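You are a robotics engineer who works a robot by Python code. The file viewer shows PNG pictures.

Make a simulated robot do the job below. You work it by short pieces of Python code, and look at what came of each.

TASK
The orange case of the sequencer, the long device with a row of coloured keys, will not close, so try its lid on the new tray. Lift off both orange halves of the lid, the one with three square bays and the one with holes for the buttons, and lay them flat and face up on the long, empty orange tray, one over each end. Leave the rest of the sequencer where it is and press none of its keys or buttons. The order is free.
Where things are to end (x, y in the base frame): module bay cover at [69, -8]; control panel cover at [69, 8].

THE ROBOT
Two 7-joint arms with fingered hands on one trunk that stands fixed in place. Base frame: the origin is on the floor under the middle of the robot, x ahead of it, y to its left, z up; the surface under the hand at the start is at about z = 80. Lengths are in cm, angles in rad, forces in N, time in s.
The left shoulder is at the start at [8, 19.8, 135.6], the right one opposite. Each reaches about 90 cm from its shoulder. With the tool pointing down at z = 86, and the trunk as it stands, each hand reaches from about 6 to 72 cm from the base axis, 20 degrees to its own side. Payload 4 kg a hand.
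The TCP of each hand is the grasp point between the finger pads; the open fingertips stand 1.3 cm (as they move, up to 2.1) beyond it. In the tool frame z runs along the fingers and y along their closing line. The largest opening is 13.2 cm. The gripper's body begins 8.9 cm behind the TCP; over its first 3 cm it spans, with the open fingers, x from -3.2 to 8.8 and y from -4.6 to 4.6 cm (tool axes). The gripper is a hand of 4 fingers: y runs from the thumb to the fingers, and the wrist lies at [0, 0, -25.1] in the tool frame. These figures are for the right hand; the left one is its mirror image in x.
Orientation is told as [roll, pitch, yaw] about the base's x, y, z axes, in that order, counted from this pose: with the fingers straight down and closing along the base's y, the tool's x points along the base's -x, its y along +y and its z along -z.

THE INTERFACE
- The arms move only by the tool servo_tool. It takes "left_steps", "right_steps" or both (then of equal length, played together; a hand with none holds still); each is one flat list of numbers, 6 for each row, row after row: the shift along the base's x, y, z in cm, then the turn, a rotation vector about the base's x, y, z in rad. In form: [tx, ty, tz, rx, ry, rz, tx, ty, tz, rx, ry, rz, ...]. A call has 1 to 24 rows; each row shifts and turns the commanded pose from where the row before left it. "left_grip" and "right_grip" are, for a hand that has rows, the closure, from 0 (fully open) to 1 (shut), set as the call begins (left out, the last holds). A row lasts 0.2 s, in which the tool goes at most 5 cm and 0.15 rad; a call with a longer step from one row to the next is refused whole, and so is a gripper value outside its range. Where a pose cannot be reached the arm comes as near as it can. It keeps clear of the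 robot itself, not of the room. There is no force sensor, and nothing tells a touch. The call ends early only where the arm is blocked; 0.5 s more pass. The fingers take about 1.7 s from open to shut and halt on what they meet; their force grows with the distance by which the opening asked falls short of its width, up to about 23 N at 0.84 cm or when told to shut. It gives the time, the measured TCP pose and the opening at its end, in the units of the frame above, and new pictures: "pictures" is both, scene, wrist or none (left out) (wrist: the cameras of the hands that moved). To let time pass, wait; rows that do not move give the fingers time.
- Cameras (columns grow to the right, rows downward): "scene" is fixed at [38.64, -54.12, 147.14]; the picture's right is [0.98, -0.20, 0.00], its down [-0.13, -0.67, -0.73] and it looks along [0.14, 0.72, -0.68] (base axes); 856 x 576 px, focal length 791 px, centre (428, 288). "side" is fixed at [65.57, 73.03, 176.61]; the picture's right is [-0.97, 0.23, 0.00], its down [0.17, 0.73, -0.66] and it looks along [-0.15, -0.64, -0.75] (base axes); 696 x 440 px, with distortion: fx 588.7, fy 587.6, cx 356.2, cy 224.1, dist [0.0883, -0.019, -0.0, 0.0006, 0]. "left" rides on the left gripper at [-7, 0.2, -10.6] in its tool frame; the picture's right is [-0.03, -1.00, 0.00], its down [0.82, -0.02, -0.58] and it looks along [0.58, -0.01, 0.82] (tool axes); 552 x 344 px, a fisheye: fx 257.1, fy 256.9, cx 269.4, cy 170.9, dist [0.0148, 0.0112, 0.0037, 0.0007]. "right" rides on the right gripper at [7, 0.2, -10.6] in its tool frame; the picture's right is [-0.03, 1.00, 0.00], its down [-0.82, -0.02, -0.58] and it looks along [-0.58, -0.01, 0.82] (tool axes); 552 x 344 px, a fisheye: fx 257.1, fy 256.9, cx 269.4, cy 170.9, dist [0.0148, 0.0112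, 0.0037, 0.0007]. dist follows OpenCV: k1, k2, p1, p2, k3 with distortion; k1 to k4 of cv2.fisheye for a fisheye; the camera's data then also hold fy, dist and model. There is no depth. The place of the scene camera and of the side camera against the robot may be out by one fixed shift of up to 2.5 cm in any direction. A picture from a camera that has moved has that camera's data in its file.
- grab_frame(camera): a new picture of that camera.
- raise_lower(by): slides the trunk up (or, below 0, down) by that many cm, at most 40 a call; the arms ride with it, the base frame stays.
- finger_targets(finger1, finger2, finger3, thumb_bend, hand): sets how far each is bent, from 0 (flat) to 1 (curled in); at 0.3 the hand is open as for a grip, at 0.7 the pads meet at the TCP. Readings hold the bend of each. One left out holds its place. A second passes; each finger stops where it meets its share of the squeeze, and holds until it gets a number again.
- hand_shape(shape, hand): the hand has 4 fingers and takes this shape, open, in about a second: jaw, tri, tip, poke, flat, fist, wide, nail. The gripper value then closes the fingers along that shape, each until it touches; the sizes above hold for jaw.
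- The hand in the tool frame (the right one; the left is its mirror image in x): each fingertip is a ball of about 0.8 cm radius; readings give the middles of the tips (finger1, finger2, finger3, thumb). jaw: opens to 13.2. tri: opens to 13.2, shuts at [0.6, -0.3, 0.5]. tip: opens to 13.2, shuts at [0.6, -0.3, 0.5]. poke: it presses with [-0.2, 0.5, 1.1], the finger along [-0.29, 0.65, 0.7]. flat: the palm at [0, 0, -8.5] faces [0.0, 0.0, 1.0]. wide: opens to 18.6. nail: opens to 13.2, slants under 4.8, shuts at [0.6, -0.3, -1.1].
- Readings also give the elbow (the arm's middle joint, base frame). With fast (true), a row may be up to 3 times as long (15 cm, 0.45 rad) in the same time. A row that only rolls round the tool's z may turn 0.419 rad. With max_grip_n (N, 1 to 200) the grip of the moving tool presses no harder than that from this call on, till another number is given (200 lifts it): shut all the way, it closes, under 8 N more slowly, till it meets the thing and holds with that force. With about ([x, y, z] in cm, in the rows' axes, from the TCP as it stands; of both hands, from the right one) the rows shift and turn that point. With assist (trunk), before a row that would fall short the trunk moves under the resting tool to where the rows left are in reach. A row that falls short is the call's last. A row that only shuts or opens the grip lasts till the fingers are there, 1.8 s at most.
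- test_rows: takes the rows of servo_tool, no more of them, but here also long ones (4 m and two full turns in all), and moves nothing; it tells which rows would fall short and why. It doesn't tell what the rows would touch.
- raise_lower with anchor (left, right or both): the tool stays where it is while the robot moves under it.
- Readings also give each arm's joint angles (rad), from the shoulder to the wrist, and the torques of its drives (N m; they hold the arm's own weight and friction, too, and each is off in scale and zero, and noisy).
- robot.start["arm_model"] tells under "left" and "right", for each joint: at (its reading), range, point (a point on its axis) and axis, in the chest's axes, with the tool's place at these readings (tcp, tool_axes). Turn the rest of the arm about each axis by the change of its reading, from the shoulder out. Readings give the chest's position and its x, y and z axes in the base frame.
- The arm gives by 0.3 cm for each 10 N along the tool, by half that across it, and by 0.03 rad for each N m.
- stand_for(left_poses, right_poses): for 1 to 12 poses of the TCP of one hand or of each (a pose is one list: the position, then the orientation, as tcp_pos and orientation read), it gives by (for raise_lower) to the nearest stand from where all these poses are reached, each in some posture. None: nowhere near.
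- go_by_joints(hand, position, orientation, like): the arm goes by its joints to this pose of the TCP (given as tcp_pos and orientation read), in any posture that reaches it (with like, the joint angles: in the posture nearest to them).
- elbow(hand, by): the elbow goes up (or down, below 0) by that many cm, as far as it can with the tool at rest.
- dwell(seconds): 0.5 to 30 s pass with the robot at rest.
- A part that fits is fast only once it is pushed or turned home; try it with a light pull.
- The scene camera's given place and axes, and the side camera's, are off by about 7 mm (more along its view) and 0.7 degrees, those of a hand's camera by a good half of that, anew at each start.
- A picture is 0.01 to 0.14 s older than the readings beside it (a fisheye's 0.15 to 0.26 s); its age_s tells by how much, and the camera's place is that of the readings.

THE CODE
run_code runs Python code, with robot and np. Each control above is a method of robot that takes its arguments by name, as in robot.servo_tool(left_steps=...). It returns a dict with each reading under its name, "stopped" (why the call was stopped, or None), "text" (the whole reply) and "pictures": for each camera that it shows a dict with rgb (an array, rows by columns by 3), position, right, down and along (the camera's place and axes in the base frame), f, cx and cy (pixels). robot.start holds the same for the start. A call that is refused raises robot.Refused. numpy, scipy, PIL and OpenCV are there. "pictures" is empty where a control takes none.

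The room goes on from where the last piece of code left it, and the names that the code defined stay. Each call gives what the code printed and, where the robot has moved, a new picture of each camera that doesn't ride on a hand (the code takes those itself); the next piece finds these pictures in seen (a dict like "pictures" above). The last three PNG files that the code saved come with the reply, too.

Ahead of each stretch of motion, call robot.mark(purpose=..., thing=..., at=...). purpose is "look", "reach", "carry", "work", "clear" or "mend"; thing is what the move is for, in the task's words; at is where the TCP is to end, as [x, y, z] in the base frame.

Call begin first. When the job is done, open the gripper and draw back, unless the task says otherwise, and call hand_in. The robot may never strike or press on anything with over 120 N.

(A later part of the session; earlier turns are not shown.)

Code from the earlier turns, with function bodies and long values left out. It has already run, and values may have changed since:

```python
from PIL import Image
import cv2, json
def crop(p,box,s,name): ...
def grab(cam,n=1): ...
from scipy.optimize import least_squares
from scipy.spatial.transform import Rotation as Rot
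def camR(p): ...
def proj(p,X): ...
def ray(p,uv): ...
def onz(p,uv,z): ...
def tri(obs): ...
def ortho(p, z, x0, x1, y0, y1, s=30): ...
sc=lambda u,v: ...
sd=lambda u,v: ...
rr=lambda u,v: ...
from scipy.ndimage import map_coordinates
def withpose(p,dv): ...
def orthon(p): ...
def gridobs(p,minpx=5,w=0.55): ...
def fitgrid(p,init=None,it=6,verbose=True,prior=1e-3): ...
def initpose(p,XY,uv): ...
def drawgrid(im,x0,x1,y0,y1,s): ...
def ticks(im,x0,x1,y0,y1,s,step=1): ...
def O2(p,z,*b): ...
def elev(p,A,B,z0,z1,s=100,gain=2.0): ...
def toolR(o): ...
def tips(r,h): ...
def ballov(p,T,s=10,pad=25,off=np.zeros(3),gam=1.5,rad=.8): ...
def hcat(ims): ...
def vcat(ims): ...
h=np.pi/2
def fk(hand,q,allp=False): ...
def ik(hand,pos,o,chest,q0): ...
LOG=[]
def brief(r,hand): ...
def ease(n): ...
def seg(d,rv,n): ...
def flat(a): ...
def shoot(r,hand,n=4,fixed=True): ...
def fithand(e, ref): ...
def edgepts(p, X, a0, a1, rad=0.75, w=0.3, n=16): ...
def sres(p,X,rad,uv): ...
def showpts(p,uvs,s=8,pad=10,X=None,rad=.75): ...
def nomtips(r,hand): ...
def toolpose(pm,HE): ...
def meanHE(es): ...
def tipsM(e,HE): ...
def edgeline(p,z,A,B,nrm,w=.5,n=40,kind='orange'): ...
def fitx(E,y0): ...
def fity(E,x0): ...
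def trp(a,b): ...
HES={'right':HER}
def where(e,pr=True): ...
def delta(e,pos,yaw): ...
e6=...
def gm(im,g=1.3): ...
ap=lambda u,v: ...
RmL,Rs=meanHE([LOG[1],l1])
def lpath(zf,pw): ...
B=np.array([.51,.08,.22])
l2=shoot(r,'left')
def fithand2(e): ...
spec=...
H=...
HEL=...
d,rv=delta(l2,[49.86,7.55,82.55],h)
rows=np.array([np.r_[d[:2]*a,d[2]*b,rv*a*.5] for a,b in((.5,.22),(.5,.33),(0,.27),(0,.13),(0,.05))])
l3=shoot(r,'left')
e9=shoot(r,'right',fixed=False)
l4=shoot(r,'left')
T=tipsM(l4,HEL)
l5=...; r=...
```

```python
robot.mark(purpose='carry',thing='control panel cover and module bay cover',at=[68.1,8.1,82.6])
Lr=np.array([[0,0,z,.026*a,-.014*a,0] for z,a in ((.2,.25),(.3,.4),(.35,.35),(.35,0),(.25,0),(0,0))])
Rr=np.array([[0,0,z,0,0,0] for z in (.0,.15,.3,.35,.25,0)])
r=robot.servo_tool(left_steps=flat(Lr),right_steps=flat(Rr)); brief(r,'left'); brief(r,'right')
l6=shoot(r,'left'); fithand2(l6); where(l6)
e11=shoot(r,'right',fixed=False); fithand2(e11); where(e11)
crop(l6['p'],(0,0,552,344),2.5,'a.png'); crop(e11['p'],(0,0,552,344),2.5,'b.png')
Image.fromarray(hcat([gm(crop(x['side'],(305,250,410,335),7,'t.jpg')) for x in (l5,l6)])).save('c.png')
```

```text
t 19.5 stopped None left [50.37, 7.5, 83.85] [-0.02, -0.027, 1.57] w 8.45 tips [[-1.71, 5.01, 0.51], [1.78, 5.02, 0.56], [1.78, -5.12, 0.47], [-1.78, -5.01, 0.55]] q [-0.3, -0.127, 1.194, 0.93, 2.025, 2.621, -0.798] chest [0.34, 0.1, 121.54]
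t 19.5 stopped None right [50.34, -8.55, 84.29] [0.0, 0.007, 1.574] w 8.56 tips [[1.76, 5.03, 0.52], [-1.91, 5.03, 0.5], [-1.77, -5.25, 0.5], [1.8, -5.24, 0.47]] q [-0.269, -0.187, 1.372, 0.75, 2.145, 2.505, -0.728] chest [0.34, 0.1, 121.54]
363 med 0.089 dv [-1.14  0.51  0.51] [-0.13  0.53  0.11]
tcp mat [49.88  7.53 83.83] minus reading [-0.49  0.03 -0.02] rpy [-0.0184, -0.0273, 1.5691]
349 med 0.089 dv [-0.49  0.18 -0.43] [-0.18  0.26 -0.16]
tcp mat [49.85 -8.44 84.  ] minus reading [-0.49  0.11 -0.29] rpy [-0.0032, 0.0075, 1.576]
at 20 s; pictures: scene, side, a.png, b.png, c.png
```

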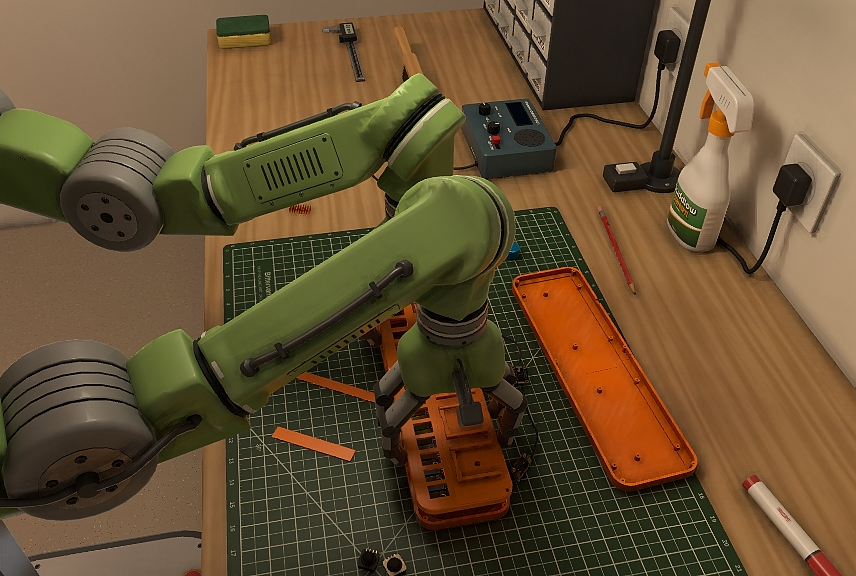

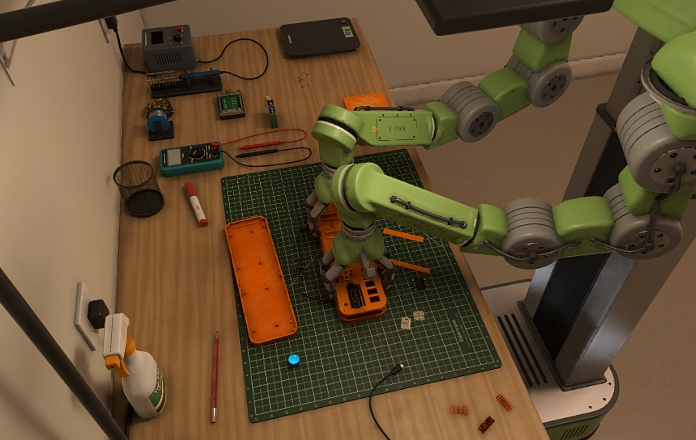

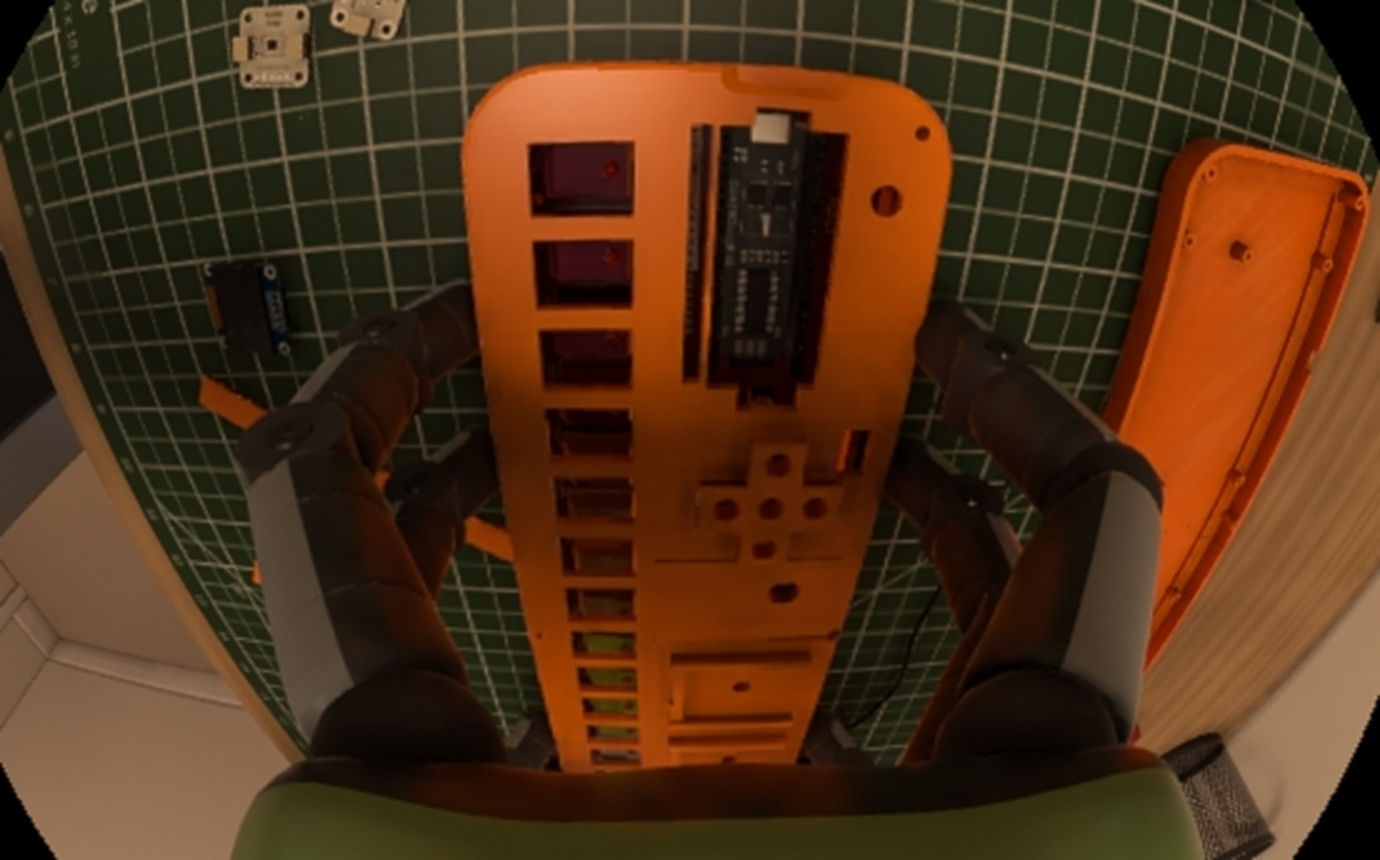

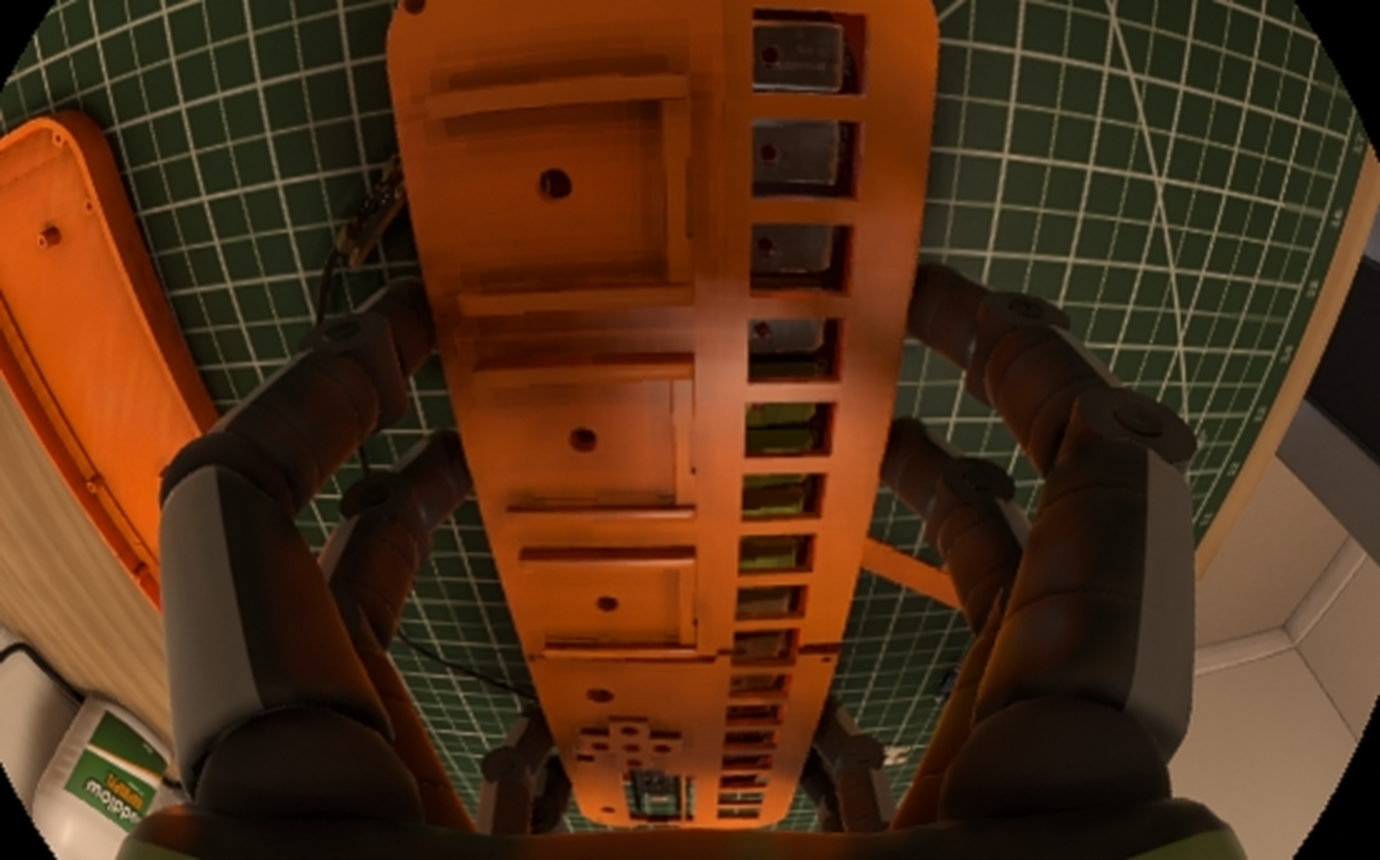

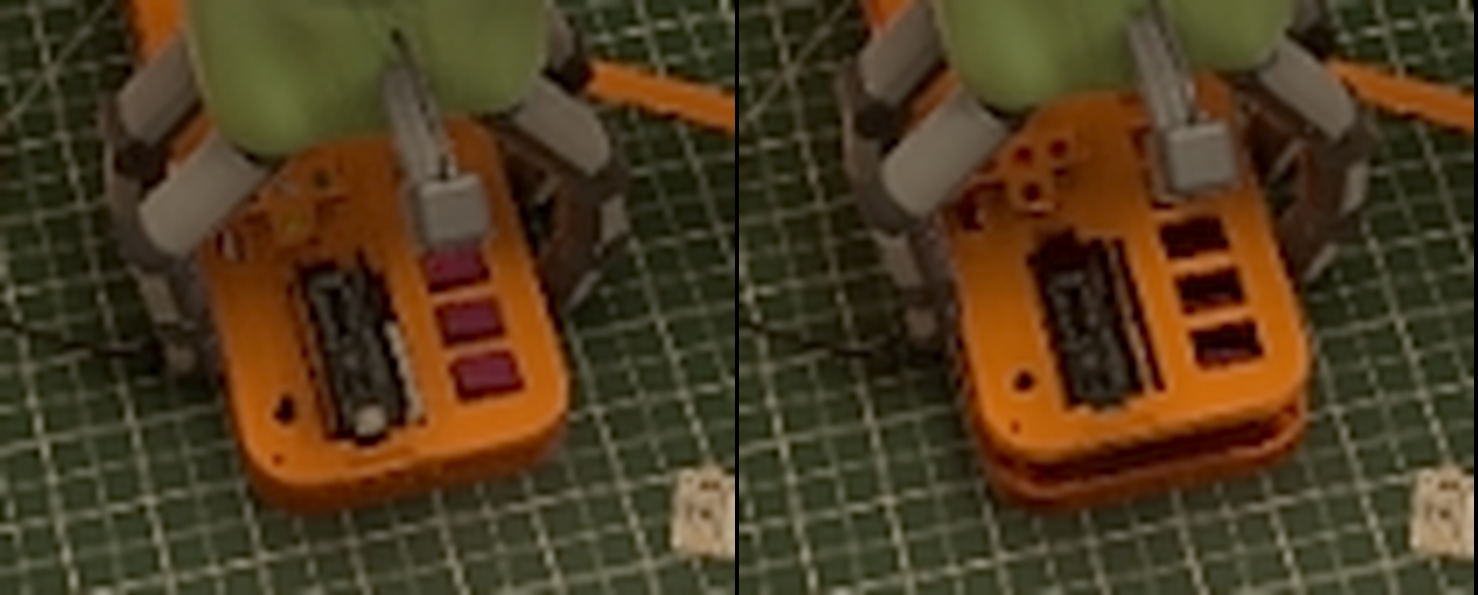

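```python
def blob(p,uv,rad):
    im=p['rgb'][...,0].astype(float); c=np.array(uv,float)
    for _ in range(4):
        g_=np.linspace(-rad,rad,25); U,V=np.meshgrid(g_,g_); m=U**2+V**2<=rad**2
        v=map_coordinates(im,[c[1]+V,c[0]+U],order=1); bg=np.percentile(v[m],75); lo=v[m].min()
        w=np.clip(bg-.35*(bg-lo)-v,0,None)*m; c=c+[(w*U).sum()/w.sum(),(w*V).sum()/w.sum()]
    return c
r25=lambda u,v:np.array([u/2.5-.5,v/2.5-.5])
def xf(x,X,c): return (np.array(X,float)-c)@Rot.from_rotvec(x[3:]).as_matrix().T+c+x[:3]
def edgeuv(p,x,c,A,Bb,nrm,n=14,w=.35):
    ts=np.linspace(-w,w,41); im=p['rgb'].astype(float); f=im[...,0]-im[...,1]; out=[]
    for s in np.linspace(0,1,n):
        P=np.array(A)+(np.array(Bb)-A)*s; uv=proj(p,xf(x,P+np.outer(ts,nrm),c))
        if uv.min()<1 or uv[:,0].max()>im.shape[1]-2 or uv[:,1].max()>im.shape[0]-2: continue
        v=map_coordinates(f,[uv[:,1],uv[:,0]],order=1); gd=-np.gradient(v); k=gd.argmax()
        if v[:5].mean()-v[-5:].mean()<25: continue
        wt=np.clip(gd-.5*gd[k],0,None)*(np.abs(ts-ts[k])<.15); out.append(wt@uv/wt.sum())
    return np.array(out).reshape(-1,2)
def fitcover(x0,c,pts,eds):
    x=np.array(x0,float)
    for it in range(3):
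        E=[(p,A,Bb,edgeuv(p,x,c,A,Bb,n)) for p,A,Bb,n in eds]
        def f(x):
            o=[(proj(p,xf(x,X,c))[0]-uv)*w for p,X,uv,w in pts]
            for p,A,Bb,uv in E:
                if len(uv)==0: continue
                a,b_=xf(x,[A,Bb],c); n=np.cross(a-p['position'],b_-p['position']); n/=np.linalg.norm(n); o.append(ray(p,uv)@n*p['f']*.5)
            return np.concatenate(o)
        q=least_squares(f,x,loss='soft_l1',f_scale=.4,x_scale=[1,1,1,.1,.1,.1]); x=q.x
    print('shift',x[:3],'rot',x[3:].round(4).tolist(),'med',np.median(np.abs(q.fun)).round(2),'pts',q.fun[:2*len(pts)].round(1)); return x
cB=np.array([49.86,-8.35,81.9]); cC=np.array([49.86,7.3,81.9])
HB=[(51.69,-12.58,82.3),(51.68,-7.46,82.3),(51.68,-2.34,82.3)]
def edB(p): return [(p,(45.34,-14.5,82.15),(45.34,-1,82.15),(-1,0,0)),(p,(54.38,-14.5,82.15),(54.38,-1,82.15),(1,0,0))]
def edC(p): return [(p,(45.34,1,82.15),(45.34,12.3,82.15),(-1,0,0)),(p,(54.38,1,82.15),(54.38,12.3,82.15),(1,0,0))]
def bayfit(e,x0,extra=[]):
    p=e['pm']; return fitcover(x0,cB,[(p,X,blob(p,proj(p,xf(np.array(x0,float),X,cB))[0],rd),1) for X,rd in zip(HB,(11,9,7))]+extra,edB(p))
print('bay at rest'); xb6=bayfit(e6,np.zeros(6))
pl,pr=l6['pm'],e11['pm']
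print('bay lifted'); xb=bayfit(e11,[0,-.1,1.7,0,0,0],[(pl,HB[2],blob(pl,r25(741,686),5),1)])
HC=[((45.76,0.04,82.28),(539,635),(826,659),2.5),((53.59,13.5,82.25),(922,133),(608,809),4),((52.33,1.95,82.3),(783,592),(599,696),8),((51.53,3.87,82.5),(763,549),(630,730),6),((50.49,5.16,82.5),(727,509),(663,748),6)]
pts=[]
for X,a,b_,rd in HC:
    pts.append((pl,X,blob(pl,r25(*a),rd),1)); pts.append((pr,X,blob(pr,r25(*b_),min(rd,rd*.7+.8)),1))
    print(X,tri([(pl,pts[-2][2]),(pr,pts[-1][2])])[0]-X)
print('control lifted'); xc=fitcover([0,0,1.6,0,0,0],cC,pts,edC(pl)+[(pl,(47.3,14.4,82.15),(49.5,14.4,82.15),(0,1,0))])
```

```text
bay at rest
shift [ 0.04 -0.03 -0.04] rot [0.0038, -0.0001, 0.0024] med 0.09 pts [-0.1  0.2  0.2 -0.2  0.1 -0.2]
bay lifted
shift [ 0.03 -0.14  1.67] rot [0.0057, -0.006, 0.004] med 0.07 pts [-0.2  0.3  0.3 -0.2  0.1 -0.3  0.   0.2]
(45.76, 0.04, 82.28) [-0.03 -0.06  1.64]
(53.59, 13.5, 82.25) [-0.01 -0.    1.11]
(52.33, 1.95, 82.3) [0.03 0.1  1.7 ]
(51.53, 3.87, 82.5) [ 0.09 -0.09  1.65]
(50.49, 5.16, 82.5) [ 0.12 -0.28  1.37]
control lifted
shift [0.06 0.05 1.65] rot [-0.0085, 0.0137, -0.0049] med 0.11 pts [ 1.2  0.2 -0.1  2.7 -0.4  0.2 -3.5  4.4 -0.4  0.1 -0.5 -0.8 -0.6 -1.5  0.3  0.9 -0.9 -1.1  0.5  4.7]
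at 20 s; pictures: none, as the robot has not moved
```

```python
pts2=[pts[i] for i in (0,1,2,4,5,6,8)]
xc=fitcover([0,0,1.6,0,0,0],cC,pts2,edC(pl)+[(pl,(47.3,14.4,82.15),(49.5,14.4,82.15),(0,1,0)),(pr,(47.3,14.4,82.2),(52,14.4,82.2),(0,1,0)),(pr,(45.34,9.5,82.15),(45.34,12.3,82.15),(-1,0,0)),(pr,(54.38,9.5,82.15),(54.38,12.3,82.15),(1,0,0)),(l6['side'],(45.34,8,82.15),(45.34,12.3,82.15),(-1,0,0))])
def outline(part,z=82.15):
    rc=1.7; x0,x1=45.34,54.38; P=[]
    ye,sg,ys=(14.4,1,0.05) if part=='C' else (-16.72,-1,0.0)
    for y in np.linspace(ys,ye-sg*rc,25): P+= [(x0,y,z),(x1,y,z)]
    for x in np.linspace(x0+rc,x1-rc,12): P.append((x,ye,z))
    for a in np.linspace(0,np.pi/2,7): P+=[(x0+rc-rc*np.cos(a),ye-sg*rc+sg*rc*np.sin(a),z),(x1-rc+rc*np.cos(a),ye-sg*rc+sg*rc*np.sin(a),z)]
    return np.array(P)
def ov(p,Xs,box,s,g=1.4):
    im=gm(crop(p,box,s,'t.jpg'),g).copy()
    for q in proj(p,Xs): cv2.circle(im,tuple(np.round((q-box[:2]+.5)*s).astype(int).tolist()),2,(0,255,255),-1)
    return im
XC=xf(xc,np.vstack([outline('C'),[a[0] for a in HC]]),cC)
Image.fromarray(ov(pl,XC,(170,15,400,275),5)).save('a.png')
Image.fromarray(hcat([ov(pr,XC,(200,245,350,340),6),ov(l6['side'],XC,(325,262,395,325),9)])).save('b.png')
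```

```text
shift [0.05 0.05 1.68] rot [-0.0057, 0.0093, -0.0037] med 0.09 pts [ 1.1  0.1 -0.   2.6 -0.3  0.1 -0.4  0.3 -0.4 -0.4 -0.8 -1.3 -1.1 -0.9]
at 20 s; pictures: a.png, b.png
```

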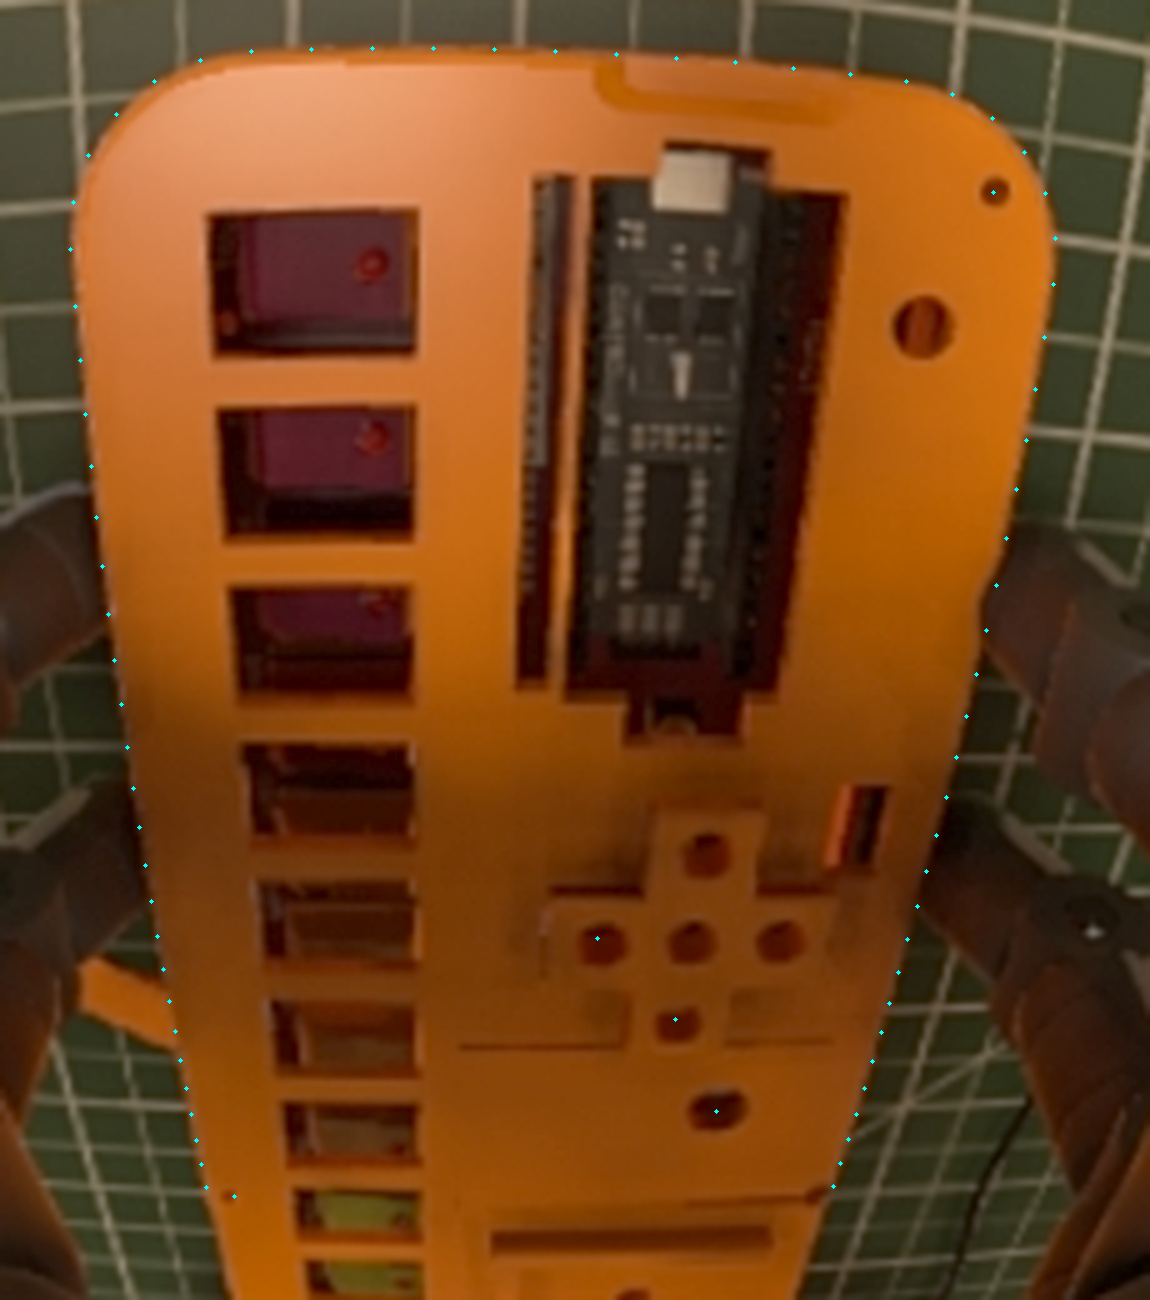

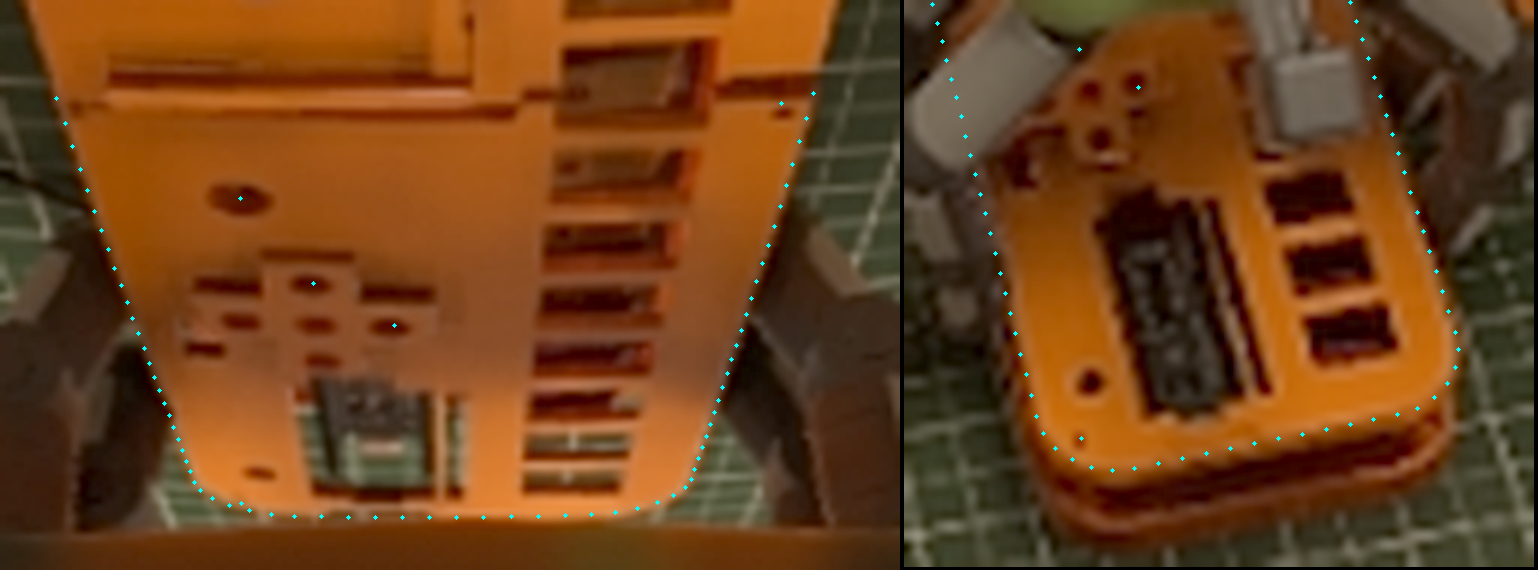

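```python
TY=.076; TC=np.array([68.25,-.54]); CC=np.array([49.86,-1.165])
def goalx(c,out,up):
    b_=c[1]-CC[1]+out; p=TC+b_*np.array([-np.sin(TY),np.cos(TY)])
    return np.array([p[0]-c[0],p[1]-c[1],up,0,0,TY])
def handdelta(e,x,xg,c):
    p,_=where(e,False); dR=Rot.from_rotvec(xg[3:])*Rot.from_rotvec(x[3:]).inv()
    return c+xg[:3]+dR.apply(p-c-x[:3])-p,dR.as_rotvec()
def inhand(e,x,c):
    p,Rt=where(e,False); return Rt.T@(c+x[:3]-p),Rt.T@Rot.from_rotvec(x[3:]).as_matrix()
def fromhand(e,ih,c):
    p,Rt=where(e,False); return np.r_[p+Rt@ih[0]-c,Rot.from_matrix(Rt@ih[1]).as_rotvec()]
xb0=xb-np.r_[xb6[:3]*.5,xb6[3:]*.5]
IB=inhand(e11,xb0,cB); IC=inhand(l6,xc,cC)
def carry(d,rv,sg,up=2.5):
    # rise, then an arc that stays high until the sequencer is behind
    s=np.r_[0,0,0,0,.015,.07,.17,.3,.44,.58,.71,.82,.91,.97,.995,1,1]
    zz=np.r_[0,.4,1.1,1.8,2.3,up,up,up,up,up,up*.95+d[2]*.05,up*.75+d[2]*.25,up*.48+d[2]*.52,up*.22+d[2]*.78,up*.06+d[2]*.94,d[2],d[2]]
    ap_=np.r_[0,0,.3,.7,np.ones(13)]
    P=np.zeros((len(s),6)); P[:,0]=d[0]*s; P[:,1]=(d[1]-sg*.25)*s+sg*.25*ap_; P[:,2]=zz; P[:,3:]=np.outer(s,rv)
    return np.diff(P,axis=0)
dRr,rvR=handdelta(e11,xb0,goalx(cB,-.3,1.3),cB); dLl,rvL=handdelta(l6,xc,goalx(cC,.3,1.3),cC)
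print(dRr,rvR.round(4).tolist(),dLl,rvL.round(4).tolist())
Rr=carry(dRr,rvR,-1); Lr=carry(dLl,rvL,1)
tt=robot.test_rows(left_steps=flat(Lr),right_steps=flat(Rr))['text']; print(tt)
print(robot.test_rows(left_steps=flat(np.vstack([Lr,[0,-.15,-1.4,0,0,0]])),right_steps=flat(np.vstack([Rr,[0,.15,-1.4,0,0,0]])))['text'])
if 'fall short' not in tt:
    robot.mark(purpose='carry',thing='control panel cover and module bay cover',at=list(l6['tcp']+dLl+B-[0,0,1.3]))
    r=robot.servo_tool(left_steps=flat(Lr),right_steps=flat(Rr)); brief(r,'left'); brief(r,'right')
    l7=shoot(r,'left'); e12=shoot(r,'right',fixed=False); e12['scene']=l7['scene']; e12['side']=l7['side']
    crop(l7['p'],(0,0,552,344),2.5,'a.png'); crop(e12['p'],(0,0,552,344),2.5,'b.png')
```

```text
[18.95  0.48 -0.39] [-0.004, 0.0059, 0.0732] [17.66  0.84 -0.38] [0.006, -0.009, 0.0797]
every row is in reach
left fingertips at the last pose, as now bent (base frame): [[62.9, 9.8, 83.0], [63.2, 6.2, 82.9], [73.3, 7.0, 83.1], [73.0, 10.6, 83.2]]
right fingertips at the last pose, as now bent (base frame): [[64.4, -10.0, 83.5], [64.2, -6.4, 83.4], [74.3, -5.6, 83.4], [74.6, -9.2, 83.4]]
every row is in reach
left fingertips at the last pose, as now bent (base frame): [[62.9, 9.7, 81.6], [63.2, 6.1, 81.5], [73.3, 6.9, 81.7], [73.0, 10.5, 81.8]]
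right fingertips at the last pose, as now bent (base frame): [[64.4, -9.9, 82.1], [64.2, -6.3, 82.0], [74.3, -5.5, 82.0], [74.6, -9.1, 82.0]]
t 23.9 stopped None left [67.92, 8.54, 83.43] [-0.026, -0.032, 1.647] w 8.44 tips [[-1.71, 5.01, 0.51], [1.78, 5.02, 0.56], [1.78, -5.12, 0.47], [-1.78, -5.01, 0.55]] q [-0.202, 0.838, 0.351, 0.527, 2.391, 2.091, -0.438] chest [0.48, 0.18, 122.15]
t 23.9 stopped None right [69.13, -7.74, 84.0] [0.003, 0.013, 1.648] w 8.56 tips [[1.76, 5.03, 0.52], [-1.91, 5.03, 0.5], [-1.79, -5.12, 0.53], [1.8, -5.24, 0.47]] q [-0.197, 1.014, 0.26, 0.337, 2.484, 1.967, -0.525] chest [0.48, 0.18, 122.15]
at 24 s; pictures: scene, side, a.png, b.png
```

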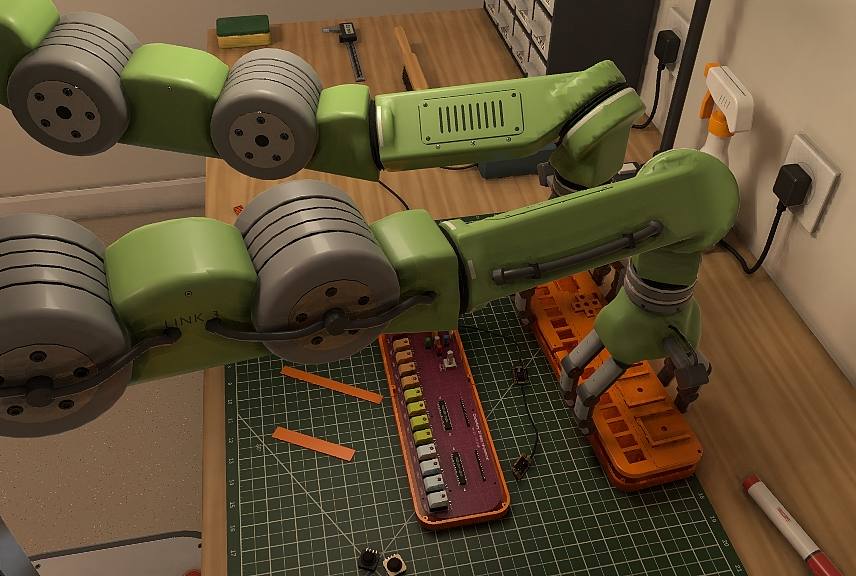

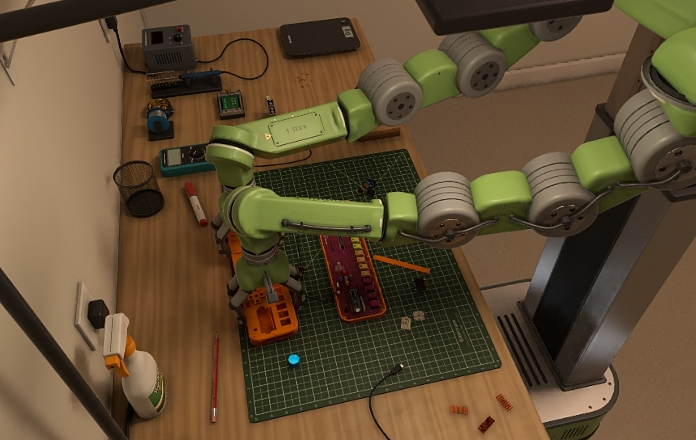

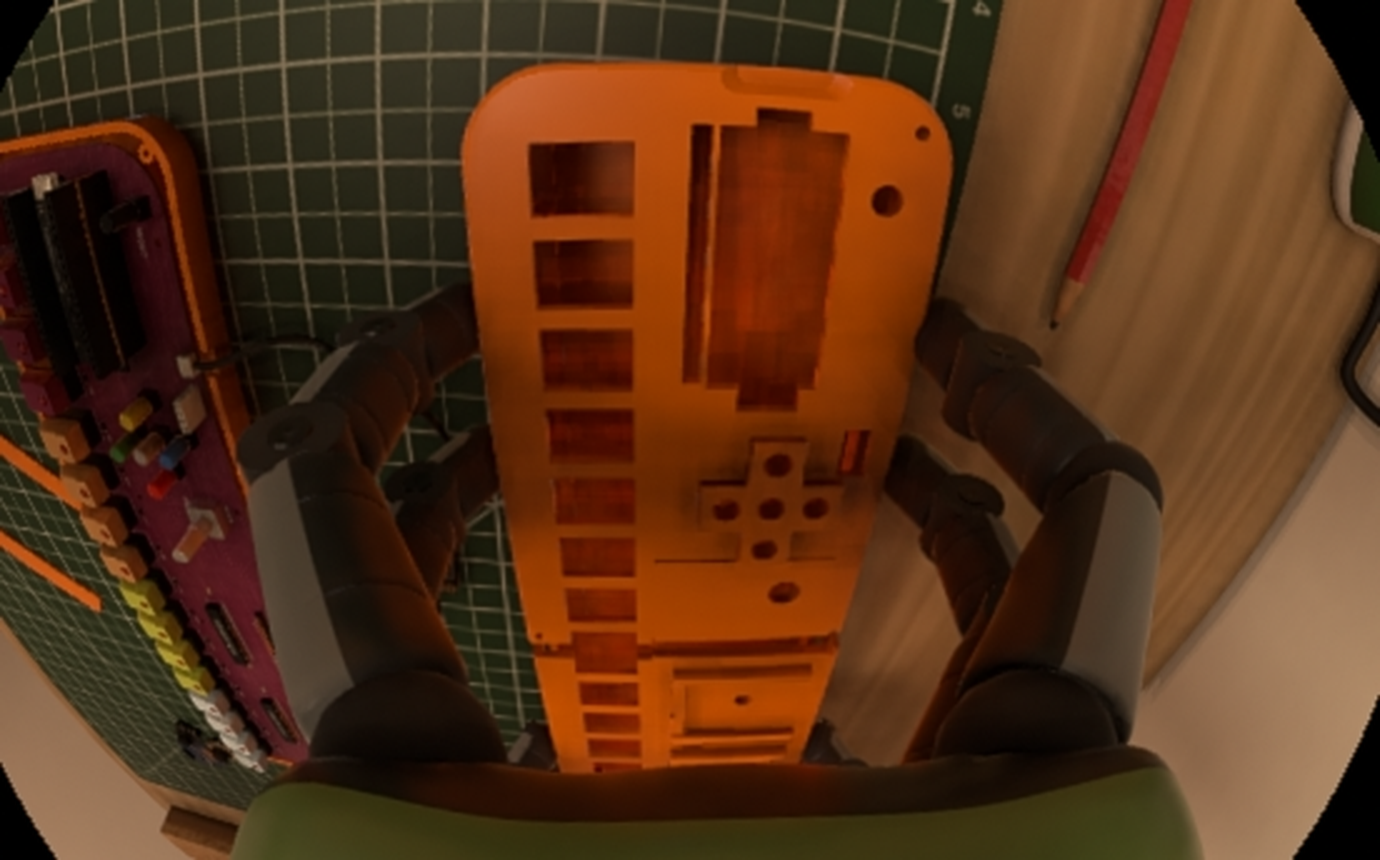

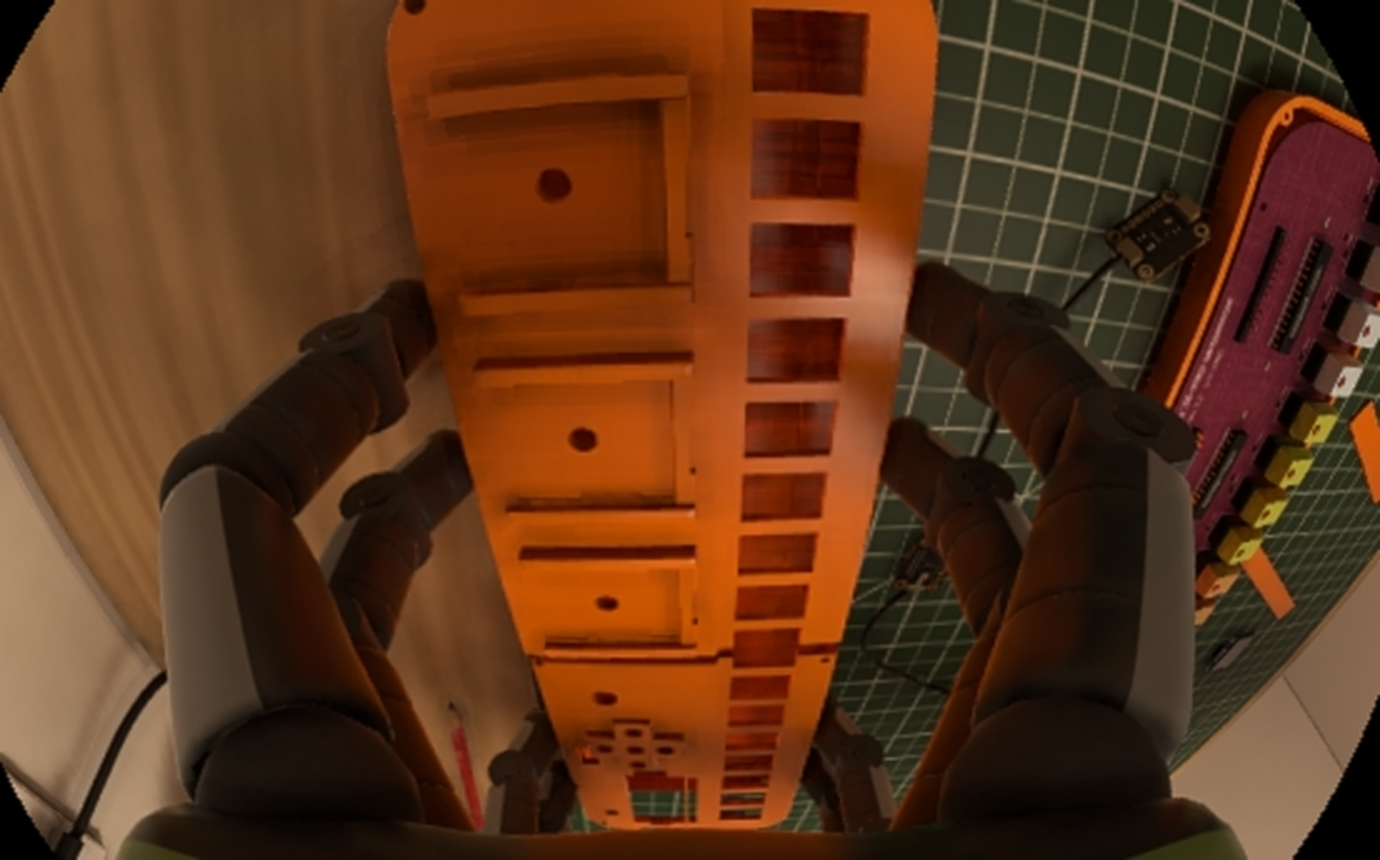

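```python
fithand2(l7); where(l7); fithand2(e12); where(e12)
xb1=fromhand(e12,IB,cB); xc1=fromhand(l7,IC,cC)
print('bay err',xb1[:3]-goalx(cB,-.15,0)[:3],xb1[3:].round(4).tolist()); print('ctl err',xc1[:3]-goalx(cC,.15,0)[:3],xc1[3:].round(4).tolist())
XB=xf(xb1,np.vstack([outline('B'),HB,[(53.68,-15.9,82.3)]]),cB); XC=xf(xc1,np.vstack([outline('C'),[a[0] for a in HC]]),cC)
Image.fromarray(ov(l7['scene'],np.vstack([XB,XC]),(515,265,715,500),6)).save('a.png')
Image.fromarray(ov(l7['side'],np.vstack([XB,XC]),(215,215,315,355),9)).save('b.png')
Image.fromarray(hcat([ov(l7['pm'],np.vstack([XB,XC]),(170,15,400,320),3),ov(e12['pm'],np.vstack([XB,XC]),(140,0,390,340),3)])).save('c.png')
```

```text
105 med 0.086 dv [-0.9   0.37  0.59] [ 0.1   0.53 -0.  ]
tcp mat [67.52  8.43 83.3 ] minus reading [-0.4  -0.11 -0.13] rpy [-0.0257, -0.0328, 1.6477]
133 med 0.079 dv [-0.47  0.19 -0.51] [-0.25  0.35 -0.04]
tcp mat [68.76 -7.93 83.69] minus reading [-0.37 -0.19 -0.31] rpy [0.0044, 0.0131, 1.6495]
bay err [-0.03 -0.11  1.37] [-0.002, 0.0014, 0.0763]
ctl err [-0.03  0.21  1.16] [-0.0002, 0.002, 0.0747]
at 24 s; pictures: a.png, b.png, c.png
```

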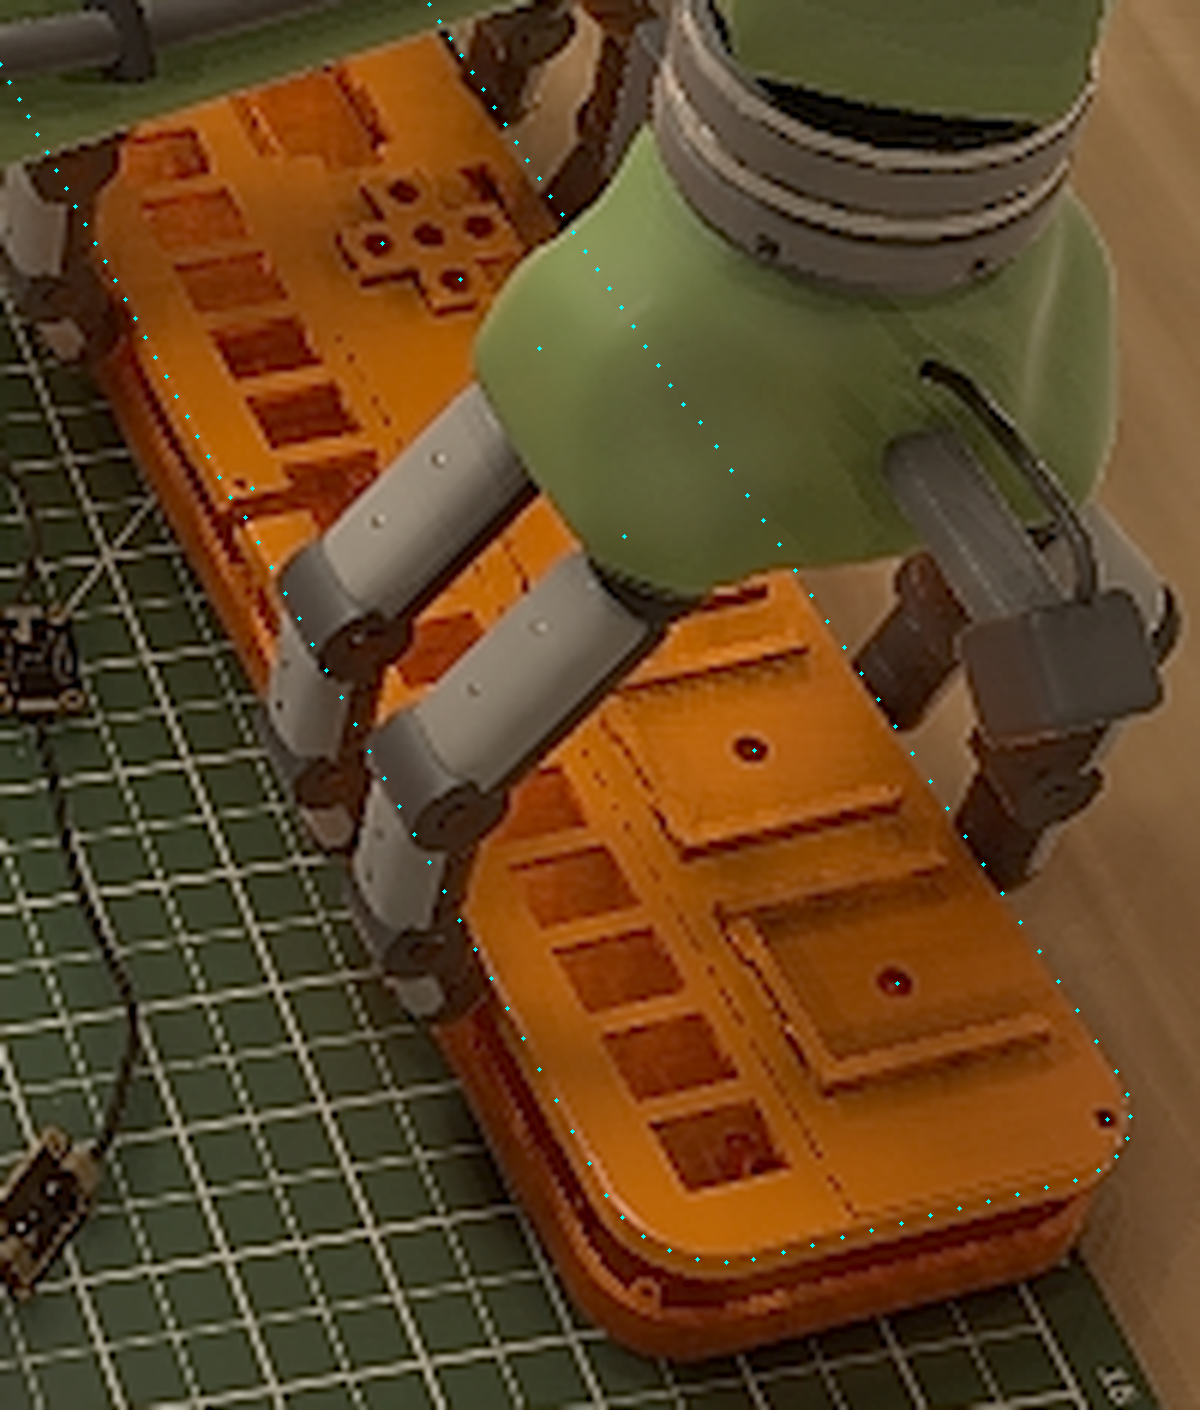

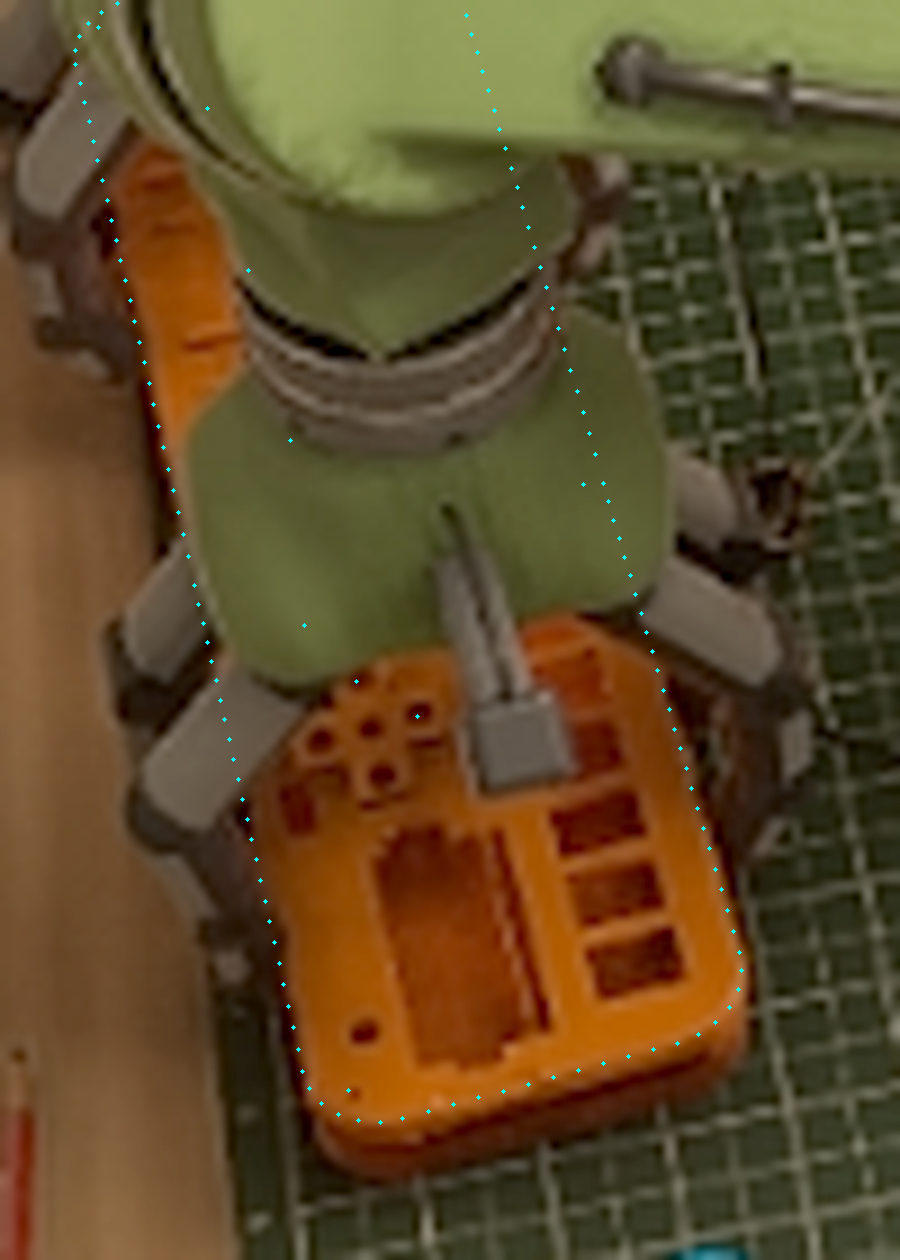

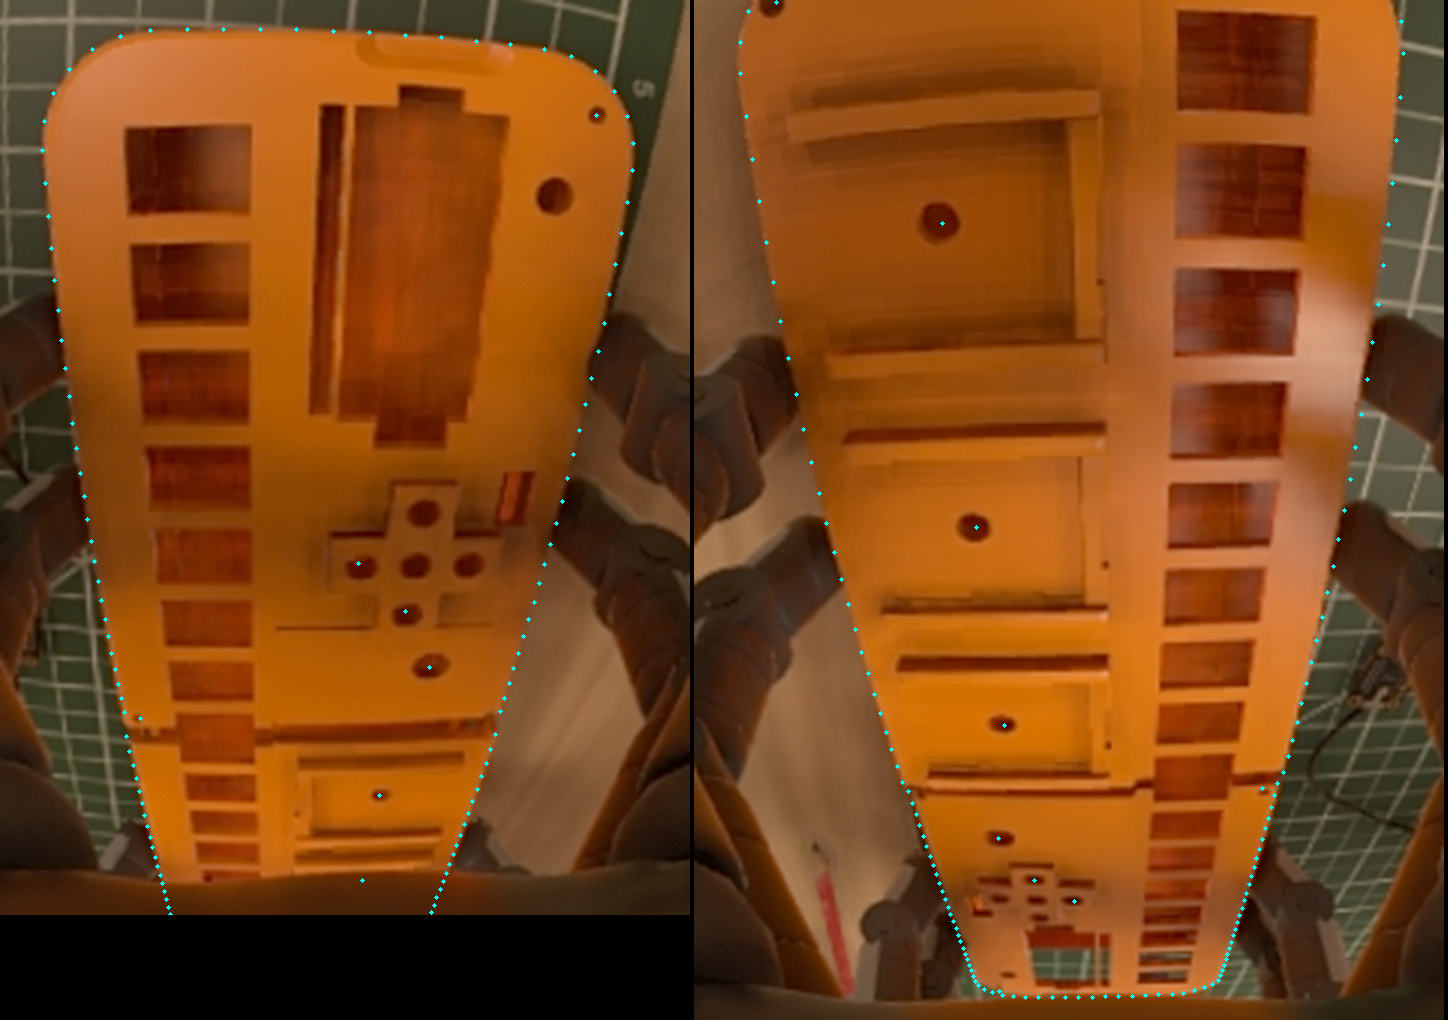

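```python
dRr,rvR=handdelta(e12,xb1,goalx(cB,-.15,-.08),cB); dLl,rvL=handdelta(l7,xc1,goalx(cC,.15,-.08),cC); rvL=rvL+[0,-.005,0]
print(dRr,rvR,dLl,rvL)
Rr=np.array([np.r_[dRr[:2]*a,dRr[2]*b_,rvR*a] for a,b_ in((.5,.28),(.5,.32),(0,.22),(0,.12),(0,.06),(0,0),(0,0))])
Lr=np.array([np.r_[dLl[:2]*a,dLl[2]*b_,rvL*a] for a,b_ in((.2,.08),(.4,.25),(.4,.3),(0,.2),(0,.11),(0,.06),(0,0))])
r=robot.servo_tool(left_steps=flat(Lr),right_steps=flat(Rr)); brief(r,'left'); brief(r,'right')
l8=shoot(r,'left'); e13=shoot(r,'right',fixed=False)
fithand2(l8); where(l8); fithand2(e13); where(e13)
xb2=fromhand(e13,IB,cB); xc2=fromhand(l8,IC,cC)
print('bay err',xb2[:3]-goalx(cB,-.15,0)[:3],xb2[3:].round(4).tolist()); print('ctl err',xc2[:3]-goalx(cC,.15,0)[:3],xc2[3:].round(4).tolist())
XB=xf(xb2,np.vstack([outline('B'),HB,[(53.68,-15.9,82.3)]]),cB); XC=xf(xc2,np.vstack([outline('C'),[a[0] for a in HC]]),cC)
Image.fromarray(gm(crop(l8['scene'],(515,265,715,500),6,'t.jpg'),1.4)).save('a.png')
Image.fromarray(gm(crop(l8['side'],(225,270,315,355),10,'t.jpg'),1.4)).save('b.png')
Image.fromarray(hcat([ov(l8['pm'],np.vstack([XB,XC]),(170,15,400,320),3),ov(e13['pm'],np.vstack([XB,XC]),(140,0,390,340),3)])).save('c.png')
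```

```text
[ 0.02  0.11 -1.45] [ 0. -0. -0.] [ 0.03 -0.21 -1.24] [ 0.   -0.01  0.  ]
t 25.4 stopped None left [67.94, 8.2, 82.39] [-0.033, -0.029, 1.657] w 8.42 tips [[-1.71, 5.01, 0.51], [1.78, 5.02, 0.56], [1.78, -5.12, 0.47], [-1.78, -5.01, 0.55]] q [-0.206, 0.845, 0.318, 0.532, 2.416, 2.051, -0.403] chest [0.41, 0.03, 122.19]
t 25.4 stopped None right [69.33, -7.61, 82.48] [0.003, 0.013, 1.648] w 8.55 tips [[1.76, 5.03, 0.52], [-1.91, 5.03, 0.5], [-1.79, -5.12, 0.53], [1.8, -5.24, 0.47]] q [-0.201, 1.068, 0.161, 0.332, 2.52, 1.897, -0.485] chest [0.41, 0.03, 122.19]
85 med 0.104 dv [-1.    0.45  0.48] [ 0.02  0.62 -0.01]
tcp mat [67.44  8.2  82.27] minus reading [-0.5  -0.   -0.12] rpy [-0.0302, -0.0288, 1.6554]
102 med 0.075 dv [-0.37  0.27 -0.57] [-0.16  0.48  0.  ]
tcp mat [68.77 -7.7  82.2 ] minus reading [-0.56 -0.09 -0.28] rpy [0.0047, 0.0123, 1.65]
bay err [-0.01  0.11 -0.12] [-0.0012, 0.0018, 0.0767]
ctl err [-0.11 -0.02  0.13] [-0.0041, -0.0027, 0.0823]
at 25 s; pictures: scene, side, a.png, b.png, c.png
```

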